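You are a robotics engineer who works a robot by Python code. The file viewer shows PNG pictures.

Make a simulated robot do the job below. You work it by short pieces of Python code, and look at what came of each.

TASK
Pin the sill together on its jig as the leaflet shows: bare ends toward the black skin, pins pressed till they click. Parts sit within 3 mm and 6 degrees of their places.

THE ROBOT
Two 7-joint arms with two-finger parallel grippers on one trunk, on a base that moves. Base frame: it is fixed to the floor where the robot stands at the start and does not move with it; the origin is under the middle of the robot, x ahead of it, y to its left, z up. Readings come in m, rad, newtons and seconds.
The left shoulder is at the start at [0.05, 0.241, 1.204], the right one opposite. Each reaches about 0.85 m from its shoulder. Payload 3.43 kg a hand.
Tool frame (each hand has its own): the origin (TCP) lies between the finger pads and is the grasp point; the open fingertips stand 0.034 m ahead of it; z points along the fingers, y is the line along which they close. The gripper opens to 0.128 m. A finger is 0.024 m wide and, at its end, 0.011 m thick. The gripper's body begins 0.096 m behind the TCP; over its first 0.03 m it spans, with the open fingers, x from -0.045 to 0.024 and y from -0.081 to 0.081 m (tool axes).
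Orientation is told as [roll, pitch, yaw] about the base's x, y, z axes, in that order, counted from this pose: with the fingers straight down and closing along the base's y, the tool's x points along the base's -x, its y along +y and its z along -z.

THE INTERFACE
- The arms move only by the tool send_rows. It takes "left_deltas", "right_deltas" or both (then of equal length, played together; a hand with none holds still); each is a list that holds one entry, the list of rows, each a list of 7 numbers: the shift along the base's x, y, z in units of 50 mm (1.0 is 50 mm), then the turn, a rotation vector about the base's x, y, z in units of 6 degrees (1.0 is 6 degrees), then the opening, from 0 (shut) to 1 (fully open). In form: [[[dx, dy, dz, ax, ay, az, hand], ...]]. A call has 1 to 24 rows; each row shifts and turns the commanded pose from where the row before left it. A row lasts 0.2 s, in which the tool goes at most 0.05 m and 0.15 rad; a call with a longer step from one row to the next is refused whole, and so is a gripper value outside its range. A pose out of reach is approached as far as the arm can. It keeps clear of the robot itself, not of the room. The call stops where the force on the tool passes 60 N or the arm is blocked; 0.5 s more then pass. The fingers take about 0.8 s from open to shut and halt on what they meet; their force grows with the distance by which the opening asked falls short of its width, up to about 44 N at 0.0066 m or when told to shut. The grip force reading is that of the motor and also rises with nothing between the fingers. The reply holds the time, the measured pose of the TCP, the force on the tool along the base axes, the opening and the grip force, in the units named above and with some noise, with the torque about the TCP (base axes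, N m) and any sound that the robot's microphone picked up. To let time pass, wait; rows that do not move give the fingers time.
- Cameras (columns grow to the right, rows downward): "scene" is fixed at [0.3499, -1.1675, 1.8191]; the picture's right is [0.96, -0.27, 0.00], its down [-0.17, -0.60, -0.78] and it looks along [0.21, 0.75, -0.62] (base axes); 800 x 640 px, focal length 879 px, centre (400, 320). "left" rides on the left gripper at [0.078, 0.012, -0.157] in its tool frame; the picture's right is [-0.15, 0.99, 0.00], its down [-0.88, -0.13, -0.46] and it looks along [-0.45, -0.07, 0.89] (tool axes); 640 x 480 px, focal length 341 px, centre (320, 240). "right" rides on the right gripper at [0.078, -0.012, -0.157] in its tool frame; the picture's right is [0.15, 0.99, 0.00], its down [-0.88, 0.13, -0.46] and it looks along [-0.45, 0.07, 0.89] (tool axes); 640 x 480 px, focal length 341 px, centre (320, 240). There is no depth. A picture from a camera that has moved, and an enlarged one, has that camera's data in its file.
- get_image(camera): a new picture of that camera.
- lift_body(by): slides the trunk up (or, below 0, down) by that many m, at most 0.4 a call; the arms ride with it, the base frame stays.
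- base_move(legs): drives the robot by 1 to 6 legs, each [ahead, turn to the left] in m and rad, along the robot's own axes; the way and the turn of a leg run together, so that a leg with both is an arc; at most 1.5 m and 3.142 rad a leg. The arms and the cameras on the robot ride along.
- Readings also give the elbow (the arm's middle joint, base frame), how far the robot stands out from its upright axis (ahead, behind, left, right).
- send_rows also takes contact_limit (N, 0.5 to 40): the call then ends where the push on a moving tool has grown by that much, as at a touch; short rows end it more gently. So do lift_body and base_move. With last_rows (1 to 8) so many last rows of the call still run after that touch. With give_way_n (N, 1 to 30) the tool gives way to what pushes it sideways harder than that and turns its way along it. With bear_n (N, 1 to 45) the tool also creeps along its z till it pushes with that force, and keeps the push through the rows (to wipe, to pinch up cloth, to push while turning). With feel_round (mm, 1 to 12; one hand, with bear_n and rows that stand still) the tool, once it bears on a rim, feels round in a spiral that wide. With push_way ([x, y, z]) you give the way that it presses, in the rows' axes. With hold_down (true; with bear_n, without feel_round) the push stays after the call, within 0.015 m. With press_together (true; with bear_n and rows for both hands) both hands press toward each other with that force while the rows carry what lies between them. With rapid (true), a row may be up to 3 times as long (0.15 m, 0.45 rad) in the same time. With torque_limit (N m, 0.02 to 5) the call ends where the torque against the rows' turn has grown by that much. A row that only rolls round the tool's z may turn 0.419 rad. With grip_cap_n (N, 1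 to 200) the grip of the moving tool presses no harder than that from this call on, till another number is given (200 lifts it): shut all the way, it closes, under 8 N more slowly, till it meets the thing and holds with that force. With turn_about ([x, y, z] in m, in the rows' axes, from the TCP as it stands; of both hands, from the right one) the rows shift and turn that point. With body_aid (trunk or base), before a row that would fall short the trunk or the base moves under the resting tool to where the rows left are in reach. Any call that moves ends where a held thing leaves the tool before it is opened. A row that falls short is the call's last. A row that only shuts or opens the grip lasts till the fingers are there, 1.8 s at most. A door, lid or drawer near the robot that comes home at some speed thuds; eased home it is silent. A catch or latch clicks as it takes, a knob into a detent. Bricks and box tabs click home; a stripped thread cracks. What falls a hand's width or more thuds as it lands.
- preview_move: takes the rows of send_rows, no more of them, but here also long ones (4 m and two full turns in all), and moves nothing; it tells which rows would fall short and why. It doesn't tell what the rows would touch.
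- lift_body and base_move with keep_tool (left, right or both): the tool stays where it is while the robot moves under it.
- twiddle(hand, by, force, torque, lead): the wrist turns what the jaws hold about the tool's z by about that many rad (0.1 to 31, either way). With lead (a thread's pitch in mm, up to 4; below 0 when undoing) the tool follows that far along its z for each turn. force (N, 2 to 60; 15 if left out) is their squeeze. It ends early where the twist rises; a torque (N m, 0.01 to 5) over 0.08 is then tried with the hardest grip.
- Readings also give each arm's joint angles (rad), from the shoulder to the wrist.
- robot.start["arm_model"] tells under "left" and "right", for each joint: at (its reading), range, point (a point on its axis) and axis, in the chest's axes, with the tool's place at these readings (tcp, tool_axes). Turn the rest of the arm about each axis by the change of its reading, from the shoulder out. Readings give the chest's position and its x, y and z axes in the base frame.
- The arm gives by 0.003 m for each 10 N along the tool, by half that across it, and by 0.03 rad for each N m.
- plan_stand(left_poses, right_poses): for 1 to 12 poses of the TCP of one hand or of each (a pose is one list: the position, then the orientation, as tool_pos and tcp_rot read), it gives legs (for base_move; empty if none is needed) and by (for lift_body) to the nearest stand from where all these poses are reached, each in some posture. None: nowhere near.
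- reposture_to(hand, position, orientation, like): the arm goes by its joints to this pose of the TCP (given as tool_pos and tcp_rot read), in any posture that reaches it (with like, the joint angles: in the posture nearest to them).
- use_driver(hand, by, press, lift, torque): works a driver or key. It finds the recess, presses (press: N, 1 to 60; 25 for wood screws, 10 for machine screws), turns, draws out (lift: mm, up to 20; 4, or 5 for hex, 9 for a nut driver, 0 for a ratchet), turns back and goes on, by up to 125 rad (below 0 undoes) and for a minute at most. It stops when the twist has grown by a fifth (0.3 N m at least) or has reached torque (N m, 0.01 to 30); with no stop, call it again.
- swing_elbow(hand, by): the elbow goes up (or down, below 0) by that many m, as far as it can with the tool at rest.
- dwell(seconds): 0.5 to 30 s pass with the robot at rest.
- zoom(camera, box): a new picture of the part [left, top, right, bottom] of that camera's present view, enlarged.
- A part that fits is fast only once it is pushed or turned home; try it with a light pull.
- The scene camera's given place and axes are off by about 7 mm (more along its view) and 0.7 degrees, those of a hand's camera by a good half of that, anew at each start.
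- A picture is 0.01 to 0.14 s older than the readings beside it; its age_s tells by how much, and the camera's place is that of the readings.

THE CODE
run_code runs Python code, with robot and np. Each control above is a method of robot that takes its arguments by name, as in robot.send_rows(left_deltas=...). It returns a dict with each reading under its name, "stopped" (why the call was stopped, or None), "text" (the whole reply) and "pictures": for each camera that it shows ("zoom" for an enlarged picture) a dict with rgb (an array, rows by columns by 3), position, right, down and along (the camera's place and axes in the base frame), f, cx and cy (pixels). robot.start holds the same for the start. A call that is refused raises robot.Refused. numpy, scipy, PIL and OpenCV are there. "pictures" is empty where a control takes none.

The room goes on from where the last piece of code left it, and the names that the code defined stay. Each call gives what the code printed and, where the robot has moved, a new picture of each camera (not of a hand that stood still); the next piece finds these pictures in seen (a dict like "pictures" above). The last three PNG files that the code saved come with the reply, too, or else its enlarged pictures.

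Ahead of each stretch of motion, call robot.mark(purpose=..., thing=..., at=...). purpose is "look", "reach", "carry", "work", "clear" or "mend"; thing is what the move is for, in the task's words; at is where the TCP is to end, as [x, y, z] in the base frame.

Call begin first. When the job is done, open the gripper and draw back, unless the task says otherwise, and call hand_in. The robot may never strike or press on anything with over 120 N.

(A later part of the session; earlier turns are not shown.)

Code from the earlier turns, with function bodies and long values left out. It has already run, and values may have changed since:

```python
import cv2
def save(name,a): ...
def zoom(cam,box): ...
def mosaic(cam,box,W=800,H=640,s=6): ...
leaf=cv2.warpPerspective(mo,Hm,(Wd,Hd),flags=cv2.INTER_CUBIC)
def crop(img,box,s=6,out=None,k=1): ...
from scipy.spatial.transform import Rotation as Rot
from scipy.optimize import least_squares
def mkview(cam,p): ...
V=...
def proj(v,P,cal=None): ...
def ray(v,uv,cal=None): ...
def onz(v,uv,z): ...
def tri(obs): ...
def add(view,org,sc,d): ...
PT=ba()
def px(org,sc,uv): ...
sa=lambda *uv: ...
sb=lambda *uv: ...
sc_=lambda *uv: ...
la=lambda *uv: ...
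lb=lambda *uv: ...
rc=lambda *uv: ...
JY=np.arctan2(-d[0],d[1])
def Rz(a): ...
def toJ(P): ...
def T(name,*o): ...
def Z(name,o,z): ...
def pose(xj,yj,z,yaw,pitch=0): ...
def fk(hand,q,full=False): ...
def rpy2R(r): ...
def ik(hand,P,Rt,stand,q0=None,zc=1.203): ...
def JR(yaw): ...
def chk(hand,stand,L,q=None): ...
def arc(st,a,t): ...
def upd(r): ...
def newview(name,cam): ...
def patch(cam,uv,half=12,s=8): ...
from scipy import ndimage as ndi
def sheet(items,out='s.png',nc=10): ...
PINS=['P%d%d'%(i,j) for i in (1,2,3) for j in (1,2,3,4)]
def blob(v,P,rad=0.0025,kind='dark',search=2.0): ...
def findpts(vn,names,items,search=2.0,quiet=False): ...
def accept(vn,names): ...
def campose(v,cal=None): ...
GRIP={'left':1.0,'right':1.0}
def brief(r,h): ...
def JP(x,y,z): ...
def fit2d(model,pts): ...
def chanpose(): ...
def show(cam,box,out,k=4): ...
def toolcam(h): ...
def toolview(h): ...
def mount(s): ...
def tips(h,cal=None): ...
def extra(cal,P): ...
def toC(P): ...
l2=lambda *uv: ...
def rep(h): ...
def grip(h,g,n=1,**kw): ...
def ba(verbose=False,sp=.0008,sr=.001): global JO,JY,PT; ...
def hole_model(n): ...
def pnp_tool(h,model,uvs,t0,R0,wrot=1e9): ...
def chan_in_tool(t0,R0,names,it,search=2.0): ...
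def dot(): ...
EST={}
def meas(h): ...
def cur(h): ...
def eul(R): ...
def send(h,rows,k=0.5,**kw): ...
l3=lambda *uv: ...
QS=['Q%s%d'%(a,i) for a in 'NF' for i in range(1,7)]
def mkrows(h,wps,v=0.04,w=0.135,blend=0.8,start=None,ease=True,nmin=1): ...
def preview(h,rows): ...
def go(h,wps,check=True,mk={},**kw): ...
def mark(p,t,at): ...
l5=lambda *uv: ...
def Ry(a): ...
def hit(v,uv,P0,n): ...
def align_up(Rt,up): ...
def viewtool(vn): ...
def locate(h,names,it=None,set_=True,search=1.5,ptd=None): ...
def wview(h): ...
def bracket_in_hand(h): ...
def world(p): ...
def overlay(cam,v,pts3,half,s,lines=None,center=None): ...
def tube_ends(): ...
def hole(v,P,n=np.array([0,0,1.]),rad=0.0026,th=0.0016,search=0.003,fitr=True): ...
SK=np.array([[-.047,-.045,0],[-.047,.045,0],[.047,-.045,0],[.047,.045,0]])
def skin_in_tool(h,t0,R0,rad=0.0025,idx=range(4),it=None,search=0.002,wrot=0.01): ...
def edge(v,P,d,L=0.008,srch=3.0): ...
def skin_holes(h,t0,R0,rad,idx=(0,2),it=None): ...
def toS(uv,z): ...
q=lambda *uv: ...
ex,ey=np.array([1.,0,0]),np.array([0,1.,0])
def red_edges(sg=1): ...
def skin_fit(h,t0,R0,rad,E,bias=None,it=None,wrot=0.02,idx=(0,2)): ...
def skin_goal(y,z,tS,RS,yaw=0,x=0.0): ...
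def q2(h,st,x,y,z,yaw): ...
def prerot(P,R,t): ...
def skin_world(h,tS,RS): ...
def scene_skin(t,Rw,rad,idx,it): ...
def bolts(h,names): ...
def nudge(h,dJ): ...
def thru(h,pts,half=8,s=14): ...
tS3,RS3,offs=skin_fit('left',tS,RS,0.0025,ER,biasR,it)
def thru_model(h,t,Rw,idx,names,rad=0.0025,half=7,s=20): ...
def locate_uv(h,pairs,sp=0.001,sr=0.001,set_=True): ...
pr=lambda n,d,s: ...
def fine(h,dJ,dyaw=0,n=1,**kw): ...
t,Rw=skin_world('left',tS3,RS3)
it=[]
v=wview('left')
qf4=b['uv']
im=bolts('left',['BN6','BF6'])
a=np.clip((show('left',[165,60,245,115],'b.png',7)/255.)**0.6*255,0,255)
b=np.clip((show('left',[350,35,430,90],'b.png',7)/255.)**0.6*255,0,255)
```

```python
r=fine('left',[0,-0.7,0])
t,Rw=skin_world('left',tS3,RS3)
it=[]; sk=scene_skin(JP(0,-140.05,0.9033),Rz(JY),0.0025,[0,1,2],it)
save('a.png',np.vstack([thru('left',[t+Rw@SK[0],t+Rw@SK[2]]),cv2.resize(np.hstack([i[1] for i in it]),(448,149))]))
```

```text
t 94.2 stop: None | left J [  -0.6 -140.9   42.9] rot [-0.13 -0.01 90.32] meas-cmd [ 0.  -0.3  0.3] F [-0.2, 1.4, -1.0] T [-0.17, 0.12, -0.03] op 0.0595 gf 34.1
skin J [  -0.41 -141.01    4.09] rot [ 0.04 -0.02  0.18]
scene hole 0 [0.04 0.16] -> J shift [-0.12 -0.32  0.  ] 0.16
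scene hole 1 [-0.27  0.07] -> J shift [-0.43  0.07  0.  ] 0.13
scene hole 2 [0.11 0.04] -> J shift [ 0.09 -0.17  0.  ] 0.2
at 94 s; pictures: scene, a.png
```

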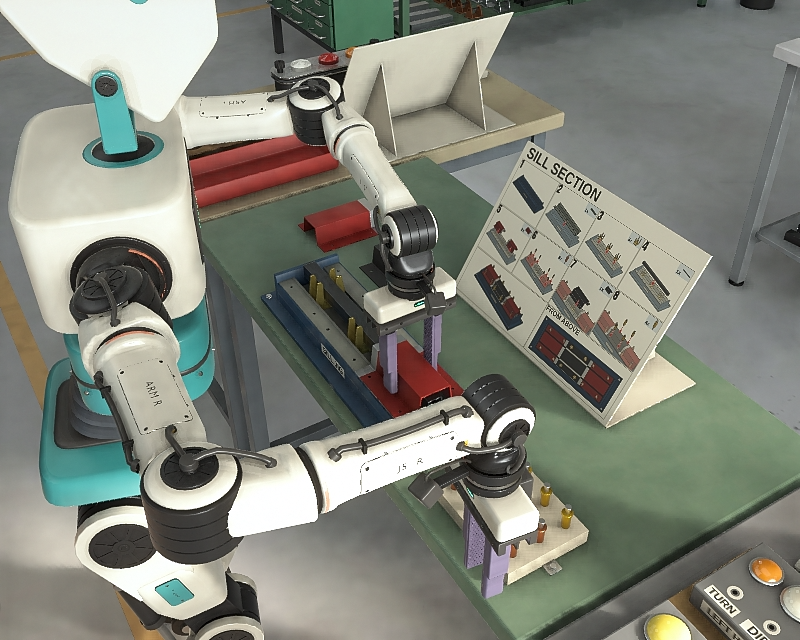

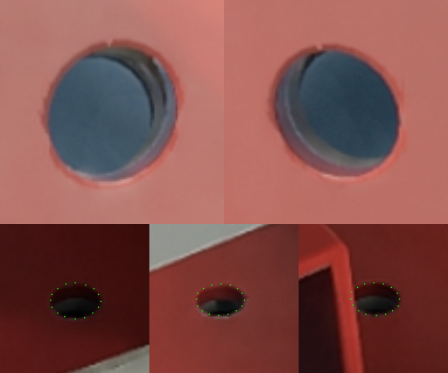

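```python
P,R,_=cur('left')
mark('clear','red skin on the right end',P+[0,0,0.06])
r=send('left',[[0,0,0,0,0,0,0.078/0.128]])
it=[]; sk=scene_skin(JP(0,-140.05,0.9033),Rz(JY),0.0025,[0,1,2],it); im1=thru('left',[t+Rw@SK[0],t+Rw@SK[2]])
SKB=np.array([[-.047,.045],[-.047,-.045],[.047,.045],[.047,-.045]])
tt,aB,e=fit2d(SKB,[PT[n] for n in ['RB1','RB2','RB3','RB4']]); cB=np.r_[tt,PT['RB1'][2]]; print(toJ(cB),np.degrees(aB-JY),e)
for n in ['RB1','RB2']:
    b=hole(V['S0'],PT[n]); print(n,b['uv']-b['pred'],b['cost'])
tgt=np.r_[cB[:2],0.8915]; Rt=rpy2R([0,0,aB+np.pi/2])
mark('reach','red skin (second one)',tgt)
r=go('left',[(P+[0,0,0.065],None,None,0.03),(tgt+[0,0,0.1],Rt,0.08),(tgt,None,None,0.022)]); print(r['left_joint angles'])
save('a.png',im1)
```

```text
t 95.0 stop: None | left J [  -0.7 -141.    42.6] rot [-0.12 -0.08 90.34] meas-cmd [-0.3 -0.2 -0.7] F [0.7, -0.2, 0.3] T [0.02, -0.01, -0.03] op 0.078 gf 0.0
   >> left_mean force: [0.08, 0.28, -0.28]
   >> right_mean force: [-0.24, 0.04, 0.08]
scene hole 0 [0.06 0.19] -> J shift [-0.13 -0.39  0.  ] 0.13
scene hole 1 [-0.28  0.12] -> J shift [-0.51 -0.03  0.  ] 0.1
scene hole 2 [0.08 0.06] -> J shift [ 0.03 -0.18  0.  ] 0.21
[154.7504 381.0588 -48.3751] 89.98540532572302 0.00012892828164112746
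RB1 [-0.051  -0.0633] 0.1301550839971447
RB2 [-0.0315 -0.0445] 0.08628897702581305
22 rows; every row is in reach
t 99.7 stop: None | left J [154.4 381.1  -8.8] rot [  -0.2     0.04 -180.42] meas-cmd [-0.7  0.1 -0.9] F [-0.3, 0.0, -0.3] T [0.03, 0.01, 0.02] op 0.0796 gf 0.0
[1.738, 1.297, -2.021, 1.754, -1.581, 1.281, 0.735]
at 100 s; pictures: scene, left, a.png
```

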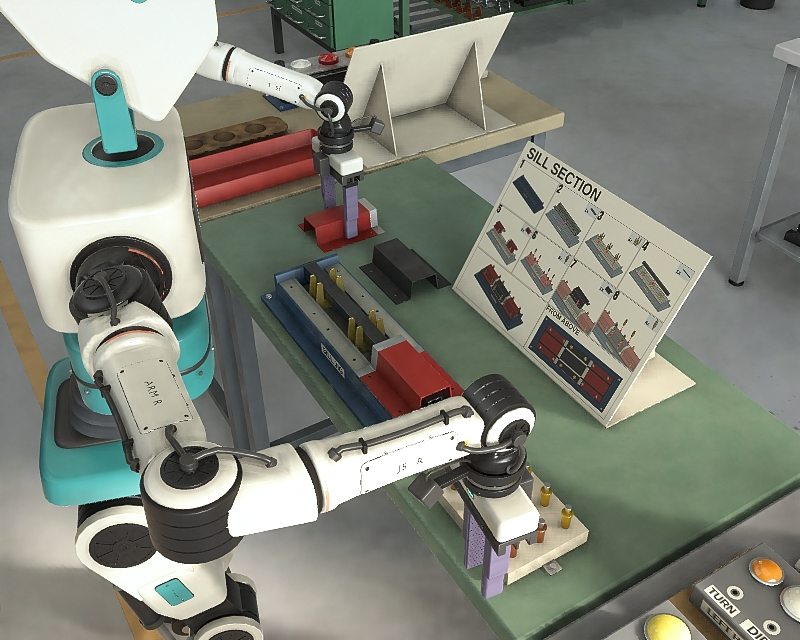

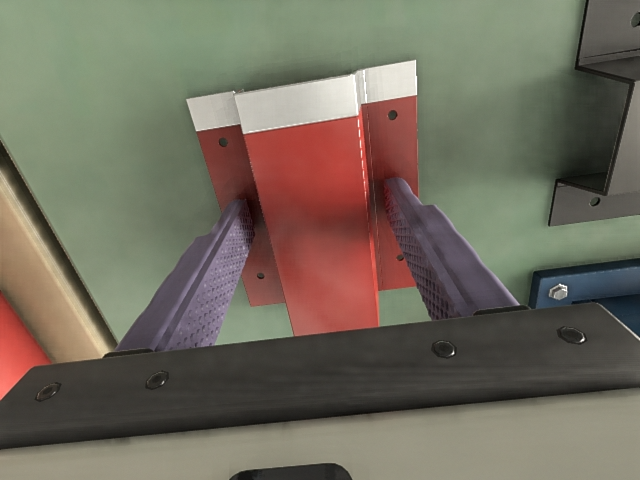

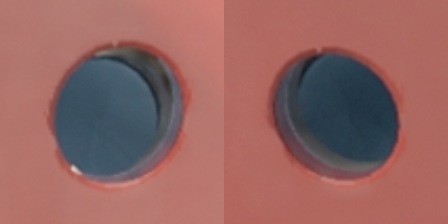

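```python
r=send('left',[[0,0,0,0,0,0,0.0]])
P,R,_=cur('left'); it=[]
o=skin_holes('left',R.T@(cB-P),R.T@Rz(aB),0.0025,it=it)
tS,RS,e=pnp_tool('left',[a for a,b in o],[b for a,b in o],R.T@(cB-P),R.T@Rz(aB),0.001); print(R.T@(cB-P)*1000,tS*1000,RS,e)
EB=[(np.array(p),d) for p,d in [([.046,-.0699,0],ex),([-.046,-.0699,0],ex),([.0599,-.035,0],ey),([-.06,-.035,0],ey),([-.06,-.015,0],ey),([.012,-.0533,.0367],ex),([-.012,-.0533,.0367],ex),([.046,-.0533,0],ex),([-.046,-.0533,0],ex),([.045,.0693,0],ex),([.026,.04,.0367],ey)]]
_,_,biasB=skin_fit('left',tS,RS,0.0025,EB)
hov,Rt=skin_goal(139.3,0.945,tS,RS)
mark('carry','red skin onto the left end of the channel',skin_goal(140,0.903,tS,RS)[0])
r=go('left',[(P+[0,0,0.105]+Rz(JY)@[-0.01,-0.015,0],None,None,0.03),(hov+[0,0,0.018],Rt,None),(hov,None,None,0.012)]); print(r['left_joint angles'])
tS2,RS2,offs=skin_fit('left',tS,RS,0.0025,EB,biasB,it)
locate('left',['QN3','QF3','QN4','QF4'],it); t,Rw=skin_world('left',tS2,RS2); sk=scene_skin(t,Rw,0.0025,[0,1,2],it); sheet(it,nc=12)
```

```text
t 100.9 stop: None | left J [154.3 381.7  -8.7] rot [  -0.16   -0.04 -179.95] meas-cmd [-0.2  1.1  0.1] F [-0.2, -0.2, -0.6] T [0.01, -0.02, -0.03] op 0.0599 gf 35.0
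   >> left_mean force: [-0.03, 0.14, -0.01]
   >> right_mean force: [-0.03, -0.02, 0.13]
[ 0.4688  0.7277 39.6326] [ 0.3867  0.0756 38.4797] [[ 0.0001 -1.     -0.0003]
 [-1.     -0.0001 -0.0028]
 [ 0.0028  0.0003 -1.    ]] 0.10372779941323529
skin in tool [ 0.19 -0.04 38.45] drot [0.26 0.16 0.1 ] res [-0.5  4.9  4.8  0.5  1.1  1.   0.5 -0.4 -0.  -0.2 -0.   0.7  0.5 -0.1 -0. ] offs [-0.5  -0.8   0.25  0.25  0.25 -0.7  -0.8  -0.45 -0.65 -0.15  0.05]
19 rows; every row is in reach
t 105.0 stop: None | left J [  0.2 140.3  84.1] rot [ 0.13  0.03 90.1 ] meas-cmd [0.5 1.2 0.9] F [0.0, 0.3, -3.3] T [0.02, 0.03, -0.01] op 0.0597 gf 35.0
[1.871, 0.771, -1.834, 2.229, -1.429, 1.4, 0.141]
skin in tool [ 0.41 -0.04 38.52] drot [-0.14  0.15  0.02] res [ 1.2 -0.1  0.3  1.9 -0.1 -0.8  1.   0.5  0.6 -0.2  2.1  0.9  0.8  1.1  0.4] offs [-0.4  -0.65  0.15  0.25  0.25 -0.85 -1.45 -0.55 -0.85 -0.05  0.25]
locate left J [  0.83 140.2   83.59] [ 0.13  0.03 90.1 ] shift [ 0.6  -0.09 -0.52] {'QN3': 0.0, 'QF3': 0.0}
skin J [  0.78 139.78  45.07] rot [-0.19  0.42  0.07]
scene hole 0 [-0.13  0.28] -> J shift [-0.55 -0.59  0.01] 0.22
scene hole 1 [-0.08  0.32] -> J shift [-0.54 -0.81  0.01] 0.11
scene hole 2 [-0.03  0.36] -> J shift [-0.57 -0.92  0.01] 0.1
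at 105 s; pictures: scene, left, s.png
```

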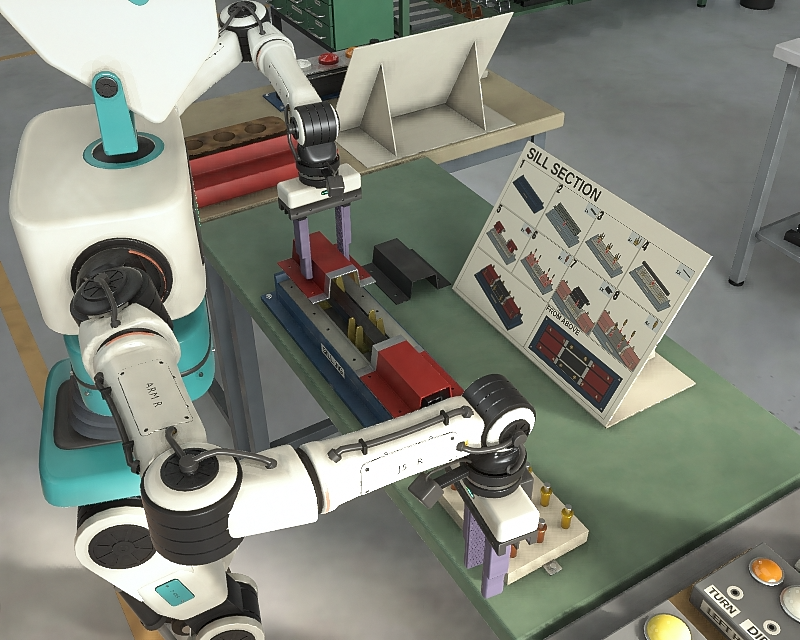

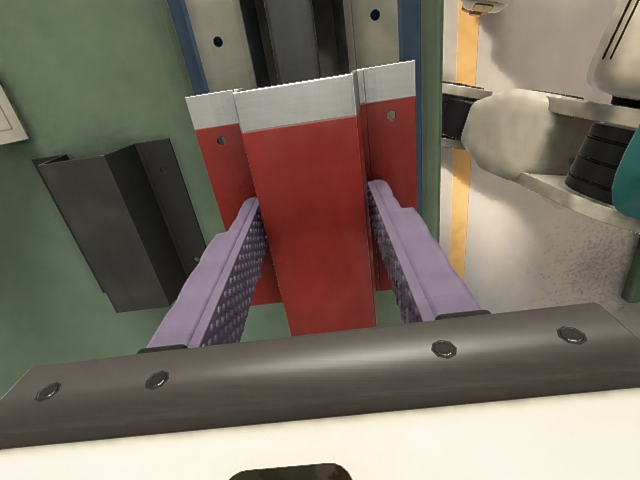

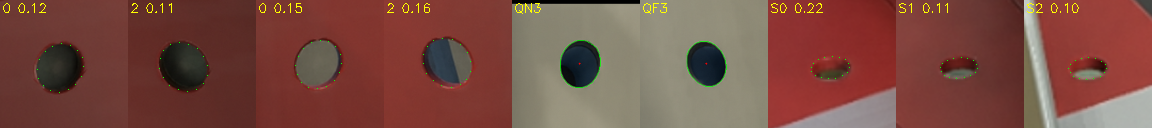

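```python
tS=np.array([0.00028,-0.00004,0.0393]); RS=Rot.from_rotvec(0.5*Rot.from_matrix(RS2@RS.T).as_rotvec()).as_matrix()@RS
g,Rt=skin_goal(139.8,0.9065,tS,RS); g2,_=skin_goal(139.5,0.925,tS,RS)
r=go('left',[(g2,Rt,None,0.012),(g,Rt,None,0.008)],check=False)
it=[];locate('left',['QN3','QF3','QN4','QF4'],it); t,Rw=skin_world('left',tS,RS); sk=scene_skin(t,Rw,0.0025,[0,1,2],it)
save('a.png',thru_model('left',t,Rw,[0,2],['QN2','QF2']))
```

```text
t 106.5 stop: None | left J [ -0.5 139.7  45.8] rot [-0.44 -0.21 89.89] meas-cmd [-0.6 -0.6 -0.3] F [0.8, 0.3, -3.6] T [-0.02, 0.02, 0.04] op 0.0597 gf 34.5
locate: too few ['QF3']
skin J [ -0.19 139.57   6.52] rot [ 0.09 -0.15 -0.09]
scene hole 0 [-0.07 -0.11] -> J shift [0.03 0.33 0.  ] 0.09
scene hole 1 [ 0.01 -0.26] -> J shift [0.35 0.7  0.  ] 0.07
scene hole 2 [ 0.09 -0.11] -> J shift [0.28 0.19 0.  ] 0.08
at 107 s; pictures: scene, left, a.png
```

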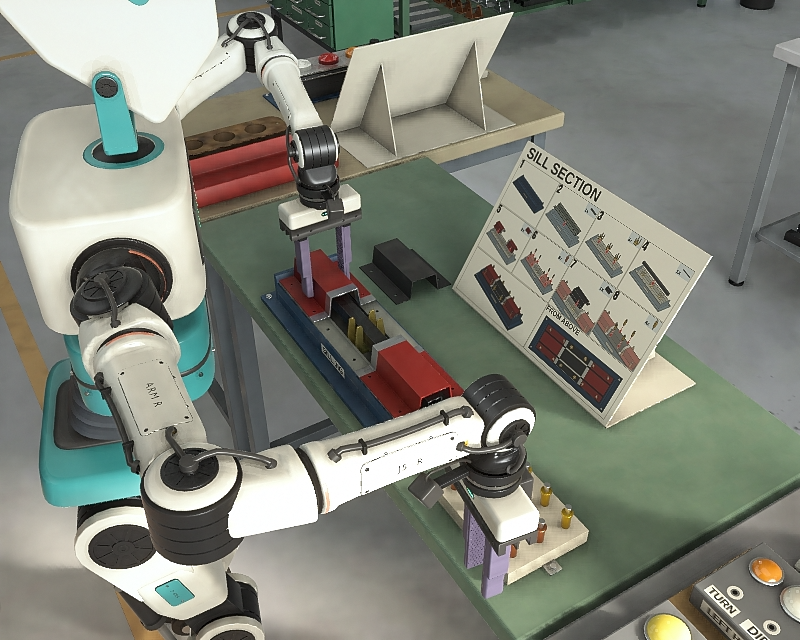

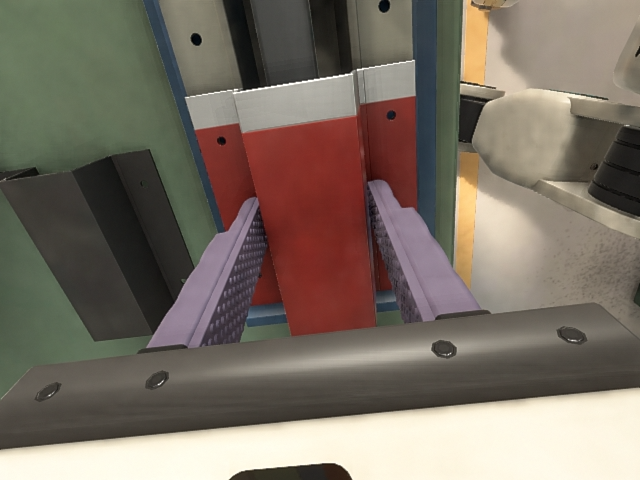

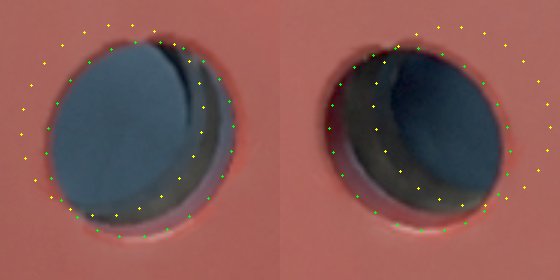

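```python
r=fine('left',[0,0.2,-4.5],0.0,n=2,contact_limit=6)
t,Rw=skin_world('left',tS,RS)
it=[]; sk=scene_skin(JP(0,140.1,0.9033),Rz(JY),0.0025,[0,1,2],it)
save('a.png',np.vstack([thru('left',[t+Rw@SK[0],t+Rw@SK[2]]),cv2.resize(np.hstack([i[1] for i in it]),(448,149))]))
```

```text
t 107.2 stop: None | left J [ -0.6 139.1  42.4] rot [-0.3  -0.14 89.76] meas-cmd [-0.1 -1.6  2.2] F [-0.2, 1.0, -0.7] T [-0.08, -0.3, 0.06] op 0.0597 gf 34.8
skin J [ -0.31 138.96   3.14] rot [ 0.06 -0.09 -0.21]
scene hole 0 [-0.04 -0.09] -> J shift [0.05 0.27 0.  ] 0.16
scene hole 1 [ 0.15 -0.2 ] -> J shift [0.49 0.42 0.  ] 0.09
scene hole 2 [0.19 0.01] -> J shift [ 0.27 -0.2   0.  ] 0.13
at 107 s; pictures: scene, a.png
```

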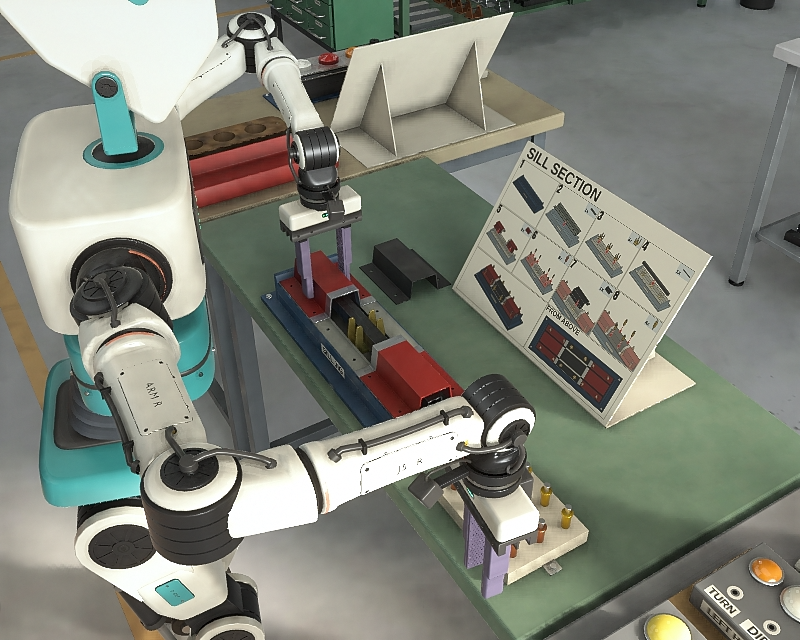

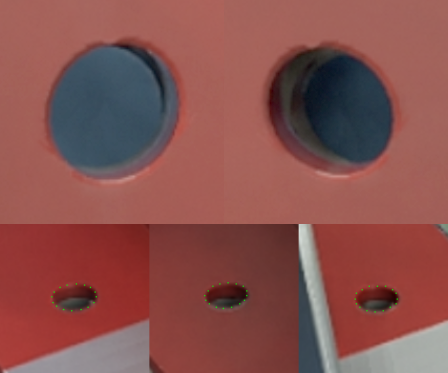

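```python
P,R,_=cur('left')
mark('clear','red skin on the left end',P+[0,0,0.06])
r=send('left',[[0,0,0,0,0,0,0.078/0.128]])
it=[]; sk=scene_skin(JP(0,140.1,0.9033),Rz(JY),0.0025,[0,1,2],it); im1=thru('left',[t+Rw@SK[0],t+Rw@SK[2]])
Pp,Rp=prerot(JP(140,420,1.02),JR(100),0.28); print(toJ(Pp))
mark('clear','red skin on the left end',Pp)
r=go('left',[(P+[0,0,0.07],None,None,0.03),(Pp,Rp,None)])
mark('reach','copper pin',np.r_[PT['P14'][:2],0.92])
r=upd(robot.base_move(legs=[[0,0.28]])); EST.clear(); print(r['stopped'],r['robot x, y, heading'],toJ(cur('left')[0]),eul(cur('left')[1]),toJ(cur('right')[0]),eul(cur('right')[1]))
save('a.png',im1)
```

```text
t 108.3 stop: None | left J [ -0.6 138.8  43. ] rot [-0.35 -0.14 89.77] meas-cmd [-0.  -0.8  1.1] F [-0.6, 0.1, -0.5] T [-0.02, 0.0, -0.04] op 0.0778 gf 0.1
   >> left_mean force: [-0.11, -0.14, -0.44]
   >> right_mean force: [-0.24, 0.14, -0.26]
scene hole 0 [-0.06 -0.05] -> J shift [-0.02  0.18  0.  ] 0.16
scene hole 1 [ 0.1  -0.19] -> J shift [0.41 0.43 0.  ] 0.09
scene hole 2 [ 0.14 -0.01] -> J shift [ 0.22 -0.1   0.  ] 0.12
[210.0869 267.1355 120.1861]
11 rows; every row is in reach
t 111.0 stop: None | left J [210.1 267.1 119.7] rot [-0.06  0.   84.11] meas-cmd [-0.1 -0.2 -0.9] F [0.8, -0.3, 0.5] T [0.03, -0.02, -0.02] op 0.0778 gf 0.1
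None [0.2079, -0.0842, 0.257] [138.6563 419.2706 117.8632] [ -0.22  -0.16 100.08] [  30.8462 -410.636    66.3467] [-0.07 -0.06  7.92]
at 113 s; pictures: scene, right, left, a.png
```

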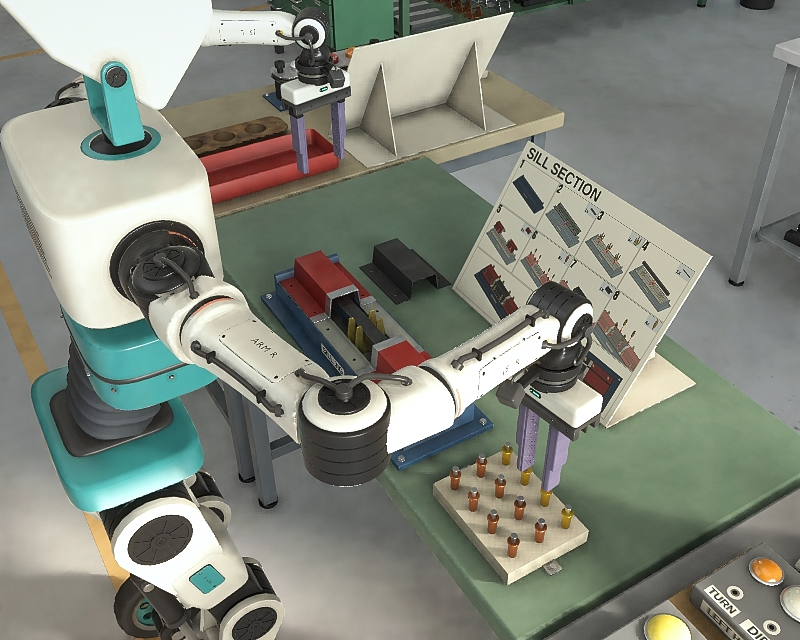

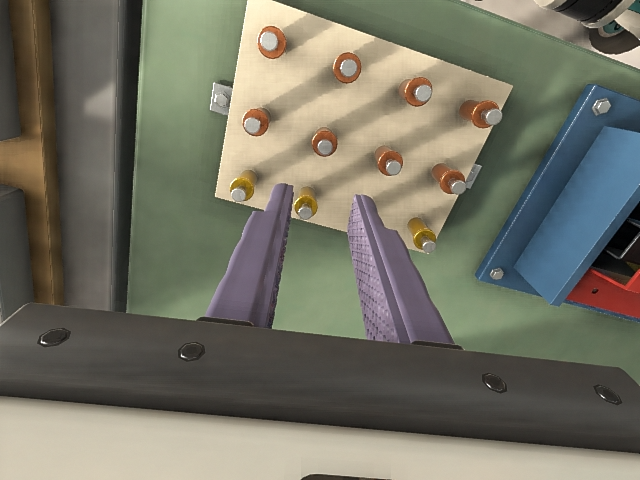

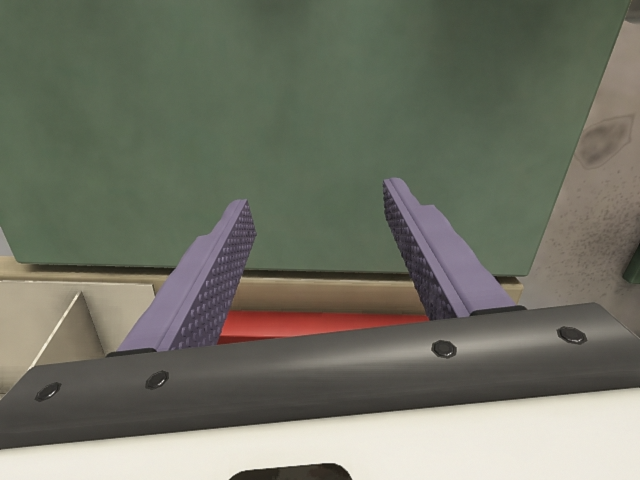

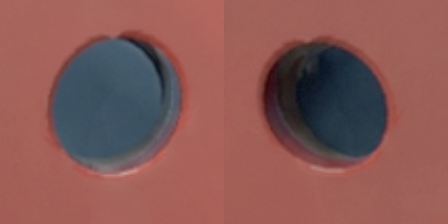

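```python
newview('R4','right')
a=show('scene',[498,526,528,564],'a.png',20)
b=show('right',[424,156,474,202],'b.png',16)
icon=cv2.resize(leaf[598:690,900:975],None,fx=8,fy=8,interpolation=cv2.INTER_CUBIC); icon2=cv2.resize(leaf[596:688,1860:1935],None,fx=8,fy=8,interpolation=cv2.INTER_CUBIC)
Hh=760; pad=lambda im:np.pad(im,((0,Hh-im.shape[0]),(0,0),(0,0)))
save('a.png',np.hstack([pad(a),pad(b)])); save('b.png',np.hstack([icon,icon2]))
for z in np.arange(0.86,0.921,0.005): print(round(z,3),np.round((proj(V['S0'],np.r_[PT['P14'][:2],z])-[498,526])*20),np.round((proj(V['R4'],np.r_[PT['P21'][:2],z])-[424,156])*16+[600,0]))
print('scale',np.linalg.norm(proj(V['S0'],PT['P14']+V['S0']['R'][:,0]*0.001)-proj(V['S0'],PT['P14']))*20)
```

```text
0.86 [263. 704.] [751. 161.]
0.865 [268. 657.] [783. 189.]
0.87 [273. 609.] [816. 217.]
0.875 [279. 561.] [851. 247.]
0.88 [284. 513.] [887. 277.]
0.885 [290. 465.] [924. 309.]
0.89 [296. 416.] [962. 342.]
0.895 [301. 368.] [1002.  376.]
0.9 [307. 318.] [1044.  411.]
0.905 [312. 269.] [1087.  448.]
0.91 [318. 219.] [1132.  487.]
0.915 [324. 169.] [1179.  527.]
0.92 [330. 119.] [1228.  569.]
scale 15.792420294802326
at 113 s; pictures: a.png, b.png
```

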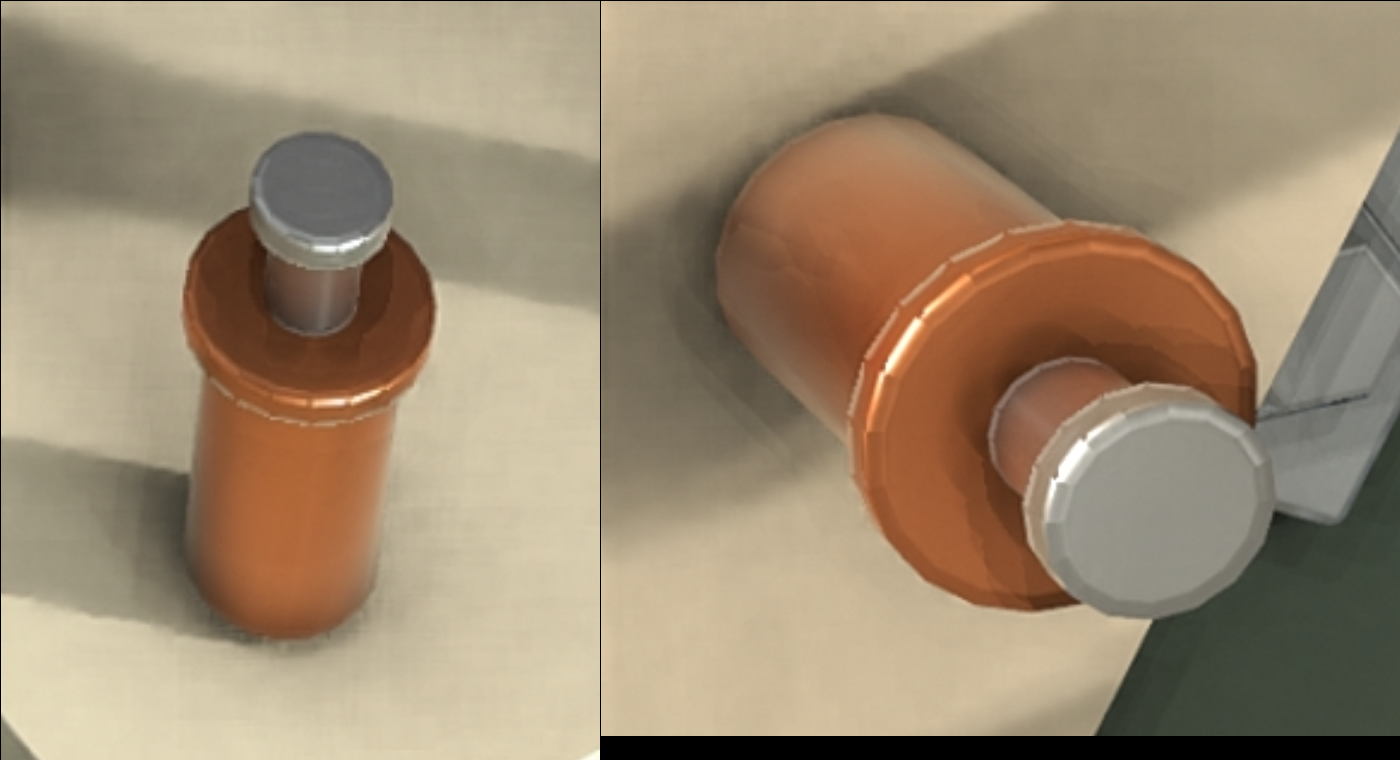

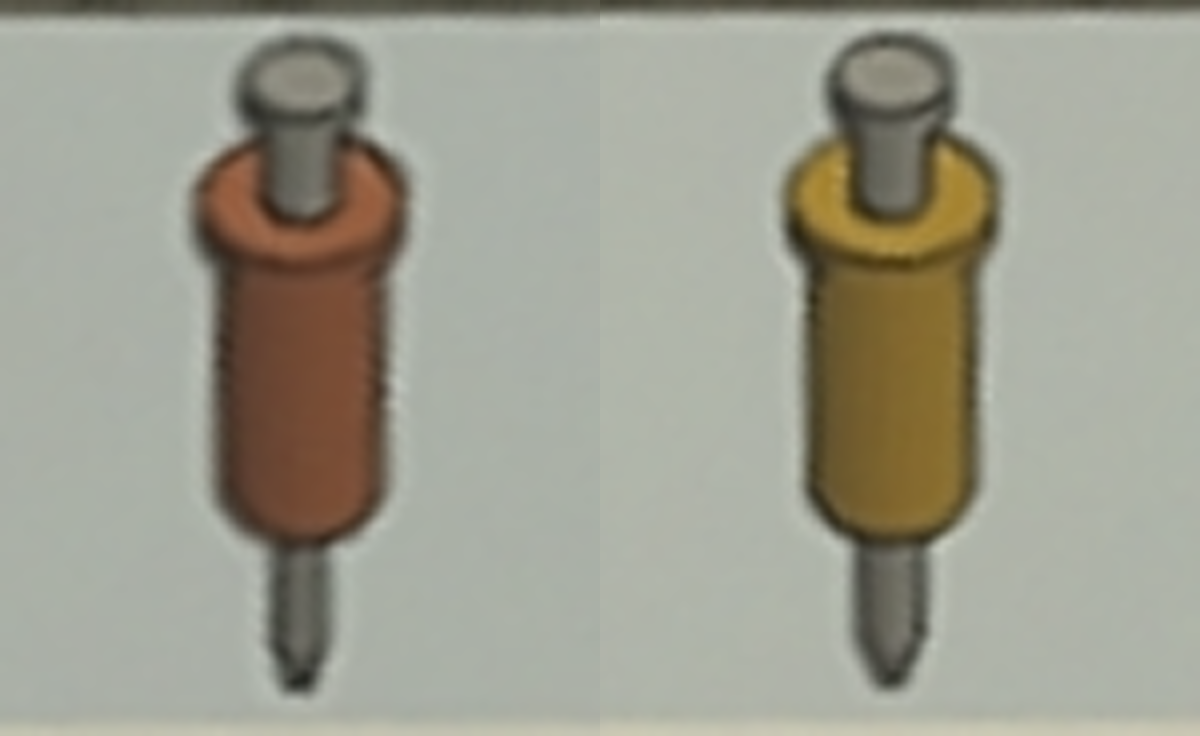

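```python
# pin frame: origin at the body's bottom, z up
PIN=dict(head=(0.0366,0.0393,0.0045,0.0045),collar=(0.0250,0.0277,0.008,0.008),body=(0.0003,0.025,0.006,0.006),shank=(-0.013,0.0,0.002,0.002),tip=(-0.017,-0.013,0.001,0.002))
from matplotlib.path import Path as MPath
```

```text
Traceback (most recent call last):
  File "code74", line 4, in <module>
    from matplotlib.path import Path as MPath
ModuleNotFoundError: No module named 'matplotlib'
at 113 s; pictures: none, as the robot has not moved
```

```python
PIN=dict(head=(0.0366,0.0393,0.0045,0.0045),collar=(0.0250,0.0277,0.008,0.008),body=(0.0003,0.025,0.006,0.006),shank=(-0.013,0.0,0.002,0.002),tip=(-0.017,-0.013,0.001,0.002))
ang=np.linspace(0,2*np.pi,49)[:-1]; CIR=np.stack([np.cos(ang),np.sin(ang),0*ang],1)
def pin_sil(v,t,R,parts,model):
    out=[];hulls=[]
    for n in model:
        z0,z1,r0,r1=model[n]; M=np.vstack([CIR*r0+[0,0,z0],CIR*r1+[0,0,z1]]); U=proj(v,M@R.T+t)
        hi=cv2.convexHull(U.astype(np.float32),returnPoints=False)[:,0]; hull=U[hi].astype(np.float32); c=hull.mean(0)
        if n in parts:
            for a,b in zip(hi,np.roll(hi,-1)):
                L=np.linalg.norm(U[b]-U[a]); k=max(1,int(L/1.2)); d=(U[b]-U[a])/max(L,1e-9); nr=np.array([d[1],-d[0]])
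                if nr@(U[a]-c)<0: nr=-nr
                for s in (np.arange(k)+0.5)/k:
                    m=M[a]*(1-s)+M[b]*s; u=U[a]*(1-s)+U[b]*s
                    if n=='shank' and m[2]<z0+1e-4: continue
                    if all(cv2.pointPolygonTest(h,(float(u[0]),float(u[1])),True)<(-0.8 if n!='tip' else 0.0) for h in hulls): out.append((m,nr,n))
        hulls.append(hull)
    return out
def pin_fit(v,t0,R0,parts=('head','collar','body'),model=None,sp=(0.002,0.002,0.0005),sr=0.02,srch=(3.0,1.2,0.8),keep=None):
    model=model or PIN; zs=[model[p][i] for p in parts for i in (0,1)]
    U=proj(v,np.array([t0+R0[:,2]*min(zs),t0+R0[:,2]*max(zs)])); p,Rc=campose(v); k=v['f']/((t0-p)@Rc[:,2])
    half=int(np.abs(U[0]-U[1]).max()/2+0.011*k+srch[0]); s=6 if v['cam']!='scene' else 8
    img,org,s=patch(v['cam'],U.mean(0),half,s); f=np.log(img.astype(float)+20); f=ndi.gaussian_filter(f,(1,1,0)); f=np.dstack([f.mean(2)*0.8,(f[...,0]-f[...,2])*1.0,(f[...,0]-f[...,1])*1.0])
    x=np.zeros(5); B=np.stack([R0[:,0],R0[:,1]],1)
    def pose(x): return t0+R0@x[:3],Rot.from_rotvec(B@x[3:]).as_matrix()@R0
    for sr_ in srch:
        t,R=pose(x); S=pin_sil(v,t,R,parts,model)
        if keep: S=[e for e in S if keep(e)]
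        M=np.array([e[0] for e in S]); Nn=np.array([e[1] for e in S]); U=proj(v,M@R.T+t)
        os_=np.arange(-sr_-0.5,sr_+0.5,0.05); G=(U[:,None]+os_[None,:,None]*Nn[:,None]-org)*s-0.5
        prof=np.stack([ndi.map_coordinates(f[...,c],[G[...,1],G[...,0]],order=1,mode='nearest') for c in range(3)],-1)
        g=np.linalg.norm(ndi.gaussian_filter1d(prof,3,axis=1,order=1),axis=2)*20; g[:,np.abs(os_)>sr_]=0
        i=(g*np.exp(-0.5*(os_/(sr_*1.2))**2)).argmax(1); E=U+os_[i][:,None]*Nn; w=np.clip(g[np.arange(len(i)),i]/0.8,0,1)
        def fr(x):
            t,R=pose(x); return np.r_[w*((proj(v,M@R.T+t)-E)*Nn).sum(1)/0.25,x[:3]/np.array(sp),x[3:]/sr]
        o=least_squares(fr,x,x_scale=0.001,loss='cauchy',f_scale=1.5); x=o.x
    t,R=pose(x); im=img.copy(); U=proj(v,M@R.T+t)
    for q in (U-org)*s-0.5: cv2.circle(im,(int(round(q[0])),int(round(q[1]))),1,(0,255,0),-1)
    res=((E-U)*Nn).sum(1); nm=np.array([e[2] for e in S])
    return dict(t=t,R=R,img=im,x=x,rms=np.median(np.abs(res)),bias={n:round(float(np.median(res[nm==n])/k*1000),2) for n in parts if (nm==n).any()})
it=[]; PF={}
for n in ['P11','P12','P13','P14','P21','P22','P23','P24','P31','P34']:
    o=pin_fit(V['R4'],np.r_[PT[n][:2],0.8743],Rz(JY),sr=0.005,sp=(0.002,0.002,0.001)); PF[n]=o; it.append((n,cv2.resize(o['img'],(200,200),interpolation=cv2.INTER_AREA))); print(n,np.round(o['x']*1000,2),round(o['rms'],2),o['bias'])
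for n in ['P11','P14','P24','P34','P13']:
    o=pin_fit(V['S0'],np.r_[PT[n][:2],0.8743],Rz(JY),sr=0.005,sp=(0.002,0.0003,0.001),srch=(1.5,0.8,0.5)); it.append((n,cv2.resize(o['img'],(200,200),interpolation=cv2.INTER_AREA))); print(n,np.round(o['x']*1000,2),round(o['rms'],2),o['bias'])
sheet(it,nc=5)
```

```text
P11 [ 0.07  1.33 -2.78  2.96 -2.64] 0.1 {'head': 0.0, 'collar': -0.07, 'body': 0.17}
P12 [ 0.05  0.9  -3.53 -9.23 -0.95] 0.19 {'head': 0.0, 'collar': -0.03, 'body': 0.18}
P13 [ 0.11  0.36 -2.12  3.86  0.38] 0.04 {'head': -0.0, 'collar': -0.01}
P14 [ 0.24 -0.29 -3.26 -4.01  0.93] 0.05 {'head': 0.0, 'collar': 0.0}
P21 [ 0.55  1.5  -2.93  4.53 -0.61] 0.11 {'head': 0.01, 'collar': -0.04, 'body': 0.19}
P22 [ 0.81  0.91 -3.24 -1.42 -2.05] 0.2 {'head': 0.0, 'collar': -0.04, 'body': 0.24}
P23 [ 0.9   0.45 -2.95  1.43 -5.64] 0.08 {'head': 0.03, 'collar': -0.02, 'body': 0.36}
P24 [ 1.33 -0.2  -4.64  4.54 -7.71] 0.15 {'head': 0.06, 'collar': -0.06, 'body': 0.25}
P31 [ 1.47  2.15 -3.78  8.08  0.97] 0.15 {'head': 0.04, 'collar': -0.08, 'body': 0.09}
P34 [ 2.37 -0.24 -6.62 12.75 28.15] 0.22 {'head': -0.03, 'collar': -0.05, 'body': 0.12}
P11 [-0.08  0.1   0.03 11.82 -7.77] 0.06 {'head': -0.07, 'collar': -0.14, 'body': -0.01}
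P14 [  0.35   0.12   0.04   8.97 -13.39] 0.05 {'head': -0.06, 'collar': -0.07, 'body': -0.07}
P24 [  0.32   0.11  -0.09   9.14 -12.56] 0.06 {'head': -0.08, 'collar': -0.13, 'body': -0.07}
P34 [  0.47   0.1   -0.05   7.51 -12.63] 0.1 {'head': -0.0, 'collar': -0.13, 'body': -0.13}
P13 [  0.24   0.07  -0.13   7.43 -11.32] 0.09 {'head': -0.1, 'collar': -0.12, 'body': -0.07}
at 113 s; pictures: s.png
```

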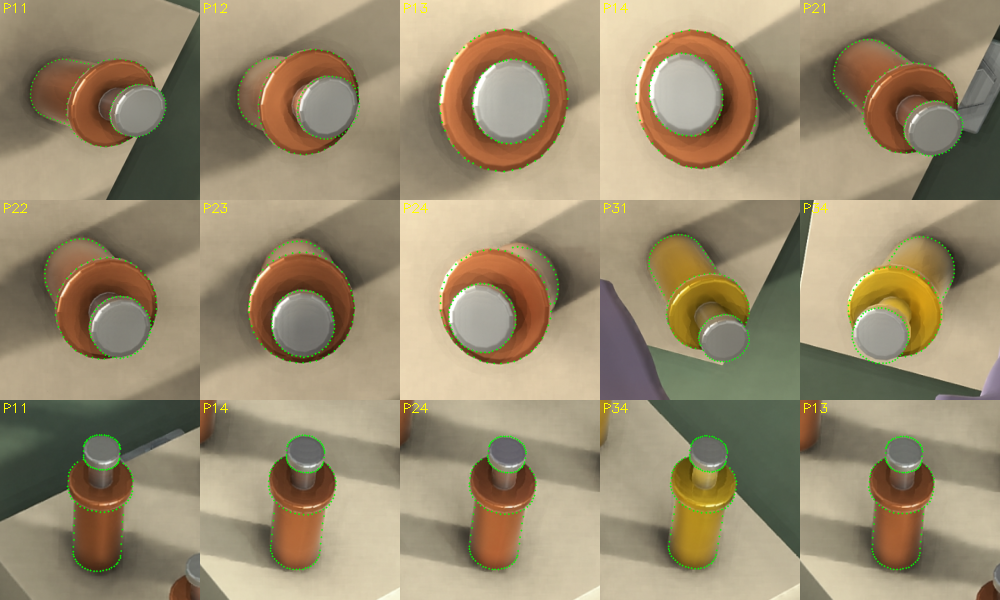

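```python
PIN=dict(head=(0.0368,0.0390,0.00443,0.00443),collar=(0.0252,0.0274,0.00788,0.00788),body=(0.0001,0.0252,0.006,0.006),shank=(-0.013,0.0,0.002,0.002),tip=(-0.017,-0.013,0.001,0.002))
ZB=0.8743
grid=np.array([[(int(n[1])-2)*0.04403,-(int(n[2])-1)*0.04403] for n in PINS]); tt,aP,e=fit2d(grid,[PT[n] for n in PINS]); print(np.degrees(aP-JY),e)
PB={n:np.r_[tt+Rz(aP)[:2,:2]@g,ZB] for n,g in zip(PINS,grid)}
def locate_pins(names,it=None):
    v=wview('right'); pairs=[]
    for n in names:
        u=proj(v,PB[n]+[0,0,0.03])
        if not(25<u[0]<615 and 25<u[1]<300): continue
        o=pin_fit(v,PB[n],Rz(JY),parts=('head','collar'),sr=0.0005,sp=(0.002,0.002,0.00005))
        if it is not None: it.append((n,cv2.resize(o['img'],(128,128),interpolation=cv2.INTER_AREA)))
        if o['rms']<0.25: pairs.append((PB[n]+[0,0,0.03],proj(v,o['t']+[0,0,0.03]),0.25))
    return locate_uv('right',pairs)
locate_pins(['P11','P12','P13','P14','P21','P22','P23','P24','P31','P34'])
ZG=ZB+0.009+0.034
tgt=np.r_[PB['P23'][:2],ZG]
mark('reach','copper pin',tgt)
r=go('right',[(tgt+[0,0,0.042],JR(0),0.032,0.02),(tgt,None,None,0.018)],check=False)
P,R,_=cur('right'); o=pin_fit(toolview('right'),R.T@(PB['P23']-P),R.T@Rz(JY),sr=0.001,sp=(0.002,0.002,0.0005)); print(o['t']*1000,o['rms'],o['bias']); save('a.png',o['img'])
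```

```text
-0.04380149427304607 0.00017771714054770626
locate J [  30.77 -410.85   65.91] [-0.05 -0.05  7.88] shift [-0.08 -0.22 -0.44] [ 1.   0.6 -1.   0.   0.1  0.1  0.2  0.   0.5  0.7 -0.4 -0.3 -0.  -0.2  0.2 -0.5 -0.7 -0.5 -0.  -0.2 -0.4  0.2  0.2 -0.8]
t 114.0 stop: None | right J [   0.1 -417.5   17.1] rot [-0.19 -0.15  0.1 ] meas-cmd [ 0.6 -0.2 -0.7] F [0.4, 0.1, 0.6] T [0.0, 0.0, -0.01] op 0.0317 gf 0.0
[ 0.8251  0.2117 41.0344] 0.09344998646334668 {'head': 0.0, 'collar': -0.01, 'body': 0.11}
at 114 s; pictures: scene, right, a.png
```

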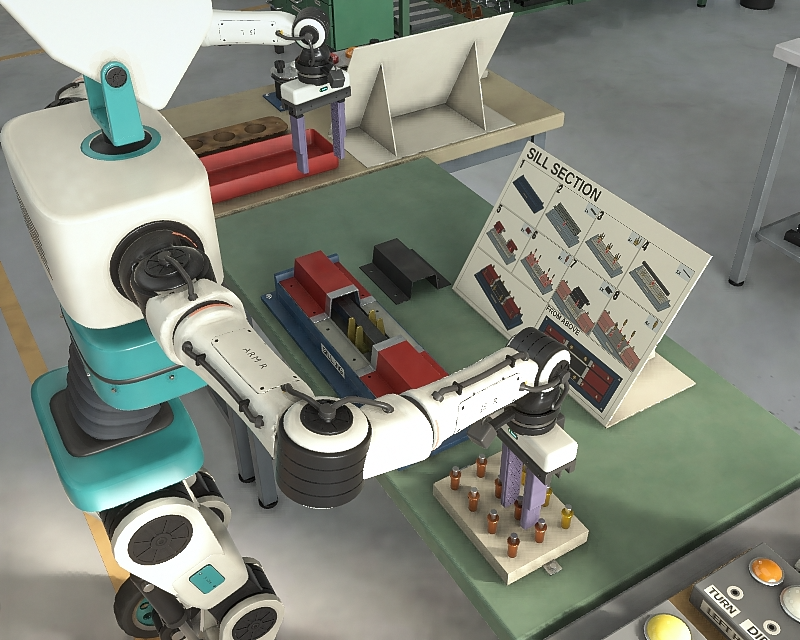

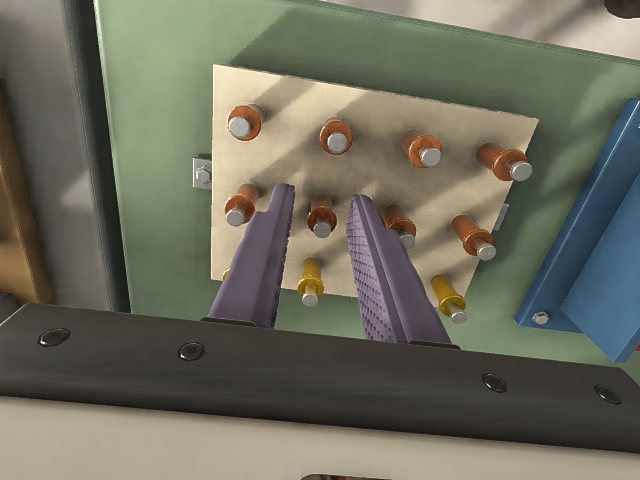

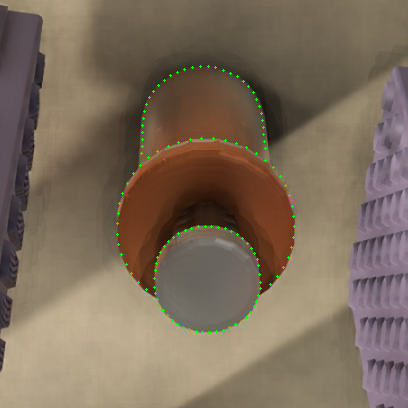

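```python
locate_pins(['P11','P12','P13','P14','P21','P31','P33'])
r=send('right',[[0,0,0,0,0,0,0.0]])
P,R,_=cur('right'); tP0,RP0=R.T@(PB['P23']-P),R.T@Rz(JY); print(tP0*1000)
o=pin_fit(toolview('right'),tP0,RP0,sr=0.02,sp=(0.002,0.002,0.00005)); print(o['t']*1000,o['x']*1000,o['rms'],o['bias']); save('a.png',o['img'])
```

```text
locate J [   0.11 -417.65   17.2 ] [-0.18 -0.16  0.07] shift [-0.   -0.12  0.08] [-0.1  0.4 -0.3 -0.6  0.3 -0.3 -0.1  0.4  0.1  0.1  0.  -0.1  0.1  0.2 -0.  -0.6]
t 114.8 stop: None | right J [   0.3 -417.7   17. ] rot [-0.2  -0.16  0.1 ] meas-cmd [ 0.4 -0.  -0.4] F [0.5, -0.2, 1.0] T [0.02, -0.01, 0.01] op 0.0145 gf 44.1
   >> left_mean force: [-0.05, -0.26, 0.03]
   >> right_mean force: [0.39, 0.0, -0.08]
[ 0.5811  0.4119 42.499 ]
[ 0.3671  0.4546 42.4889] [ 0.214   0.0431  0.0105 13.545  -7.9656] 0.1427670555571951 {'head': 0.07, 'collar': -0.18, 'body': 0.12}
at 115 s; pictures: scene, right, a.png
```

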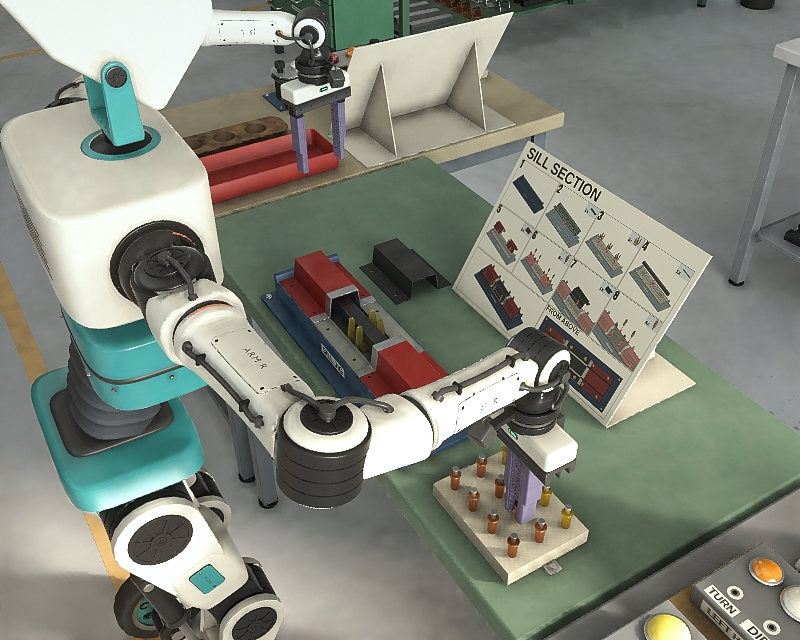

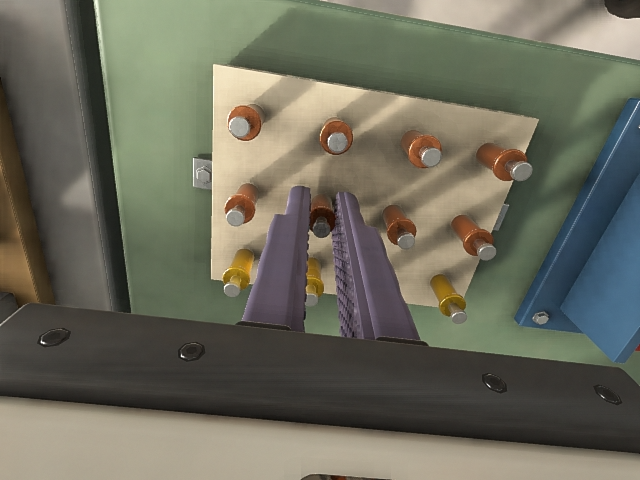

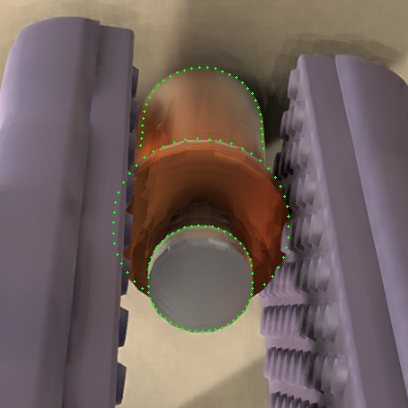

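```python
ZS=0.9033
HS={n[1:]:np.r_[PT[n][:2],ZS] for n in QS}
for n in QS: print(n,np.round(toJ(PT[n]),2),end='; ')
tP=o['t'].copy()
hov=HS['N5']+[0,0,0.012+0.017]-JR(0)@tP
mark('carry','copper pin into the right red skin',HS['N5']-JR(0)@tP)
r=go('right',[(P+[0,0,0.025],None,None,0.015),(P+[0,0,0.1],None,None,0.035),(hov+[0,0,0.045],JR(0),None),(hov,None,None,0.02)]); print(r['right_joint angles'])
show('right',[290,165,355,245],'a.png',10);
```

```text
QN1 [-47.32 184.89   1.91]; QN2 [-47.3   94.75   1.92]; QN3 [-47.31  44.69   1.91]; QN4 [-47.31 -45.37   1.93]; QN5 [-47.29 -95.43   1.91]; QN6 [ -47.28 -185.51    1.92]; QF1 [ 46.89 184.96   1.92]; QF2 [46.83 94.79  1.92]; QF3 [46.85 44.66  1.9 ]; QF4 [ 46.8  -45.4    1.91]; QF5 [ 46.81 -95.45   1.91]; QF6 [  46.81 -185.53    1.93]; 16 rows; every row is in reach
t 118.5 stop: None | right J [-46.8 -95.6  74.9] rot [ 0.14  0.11 -0.06] meas-cmd [ 0.1  0.6 -0.2] F [1.1, 0.1, 0.4] T [-0.01, 0.01, -0.01] op 0.0145 gf 43.9
[1.766, 0.906, -1.765, 2.309, 1.637, -1.459, 1.372]
at 118 s; pictures: scene, right, a.png
```

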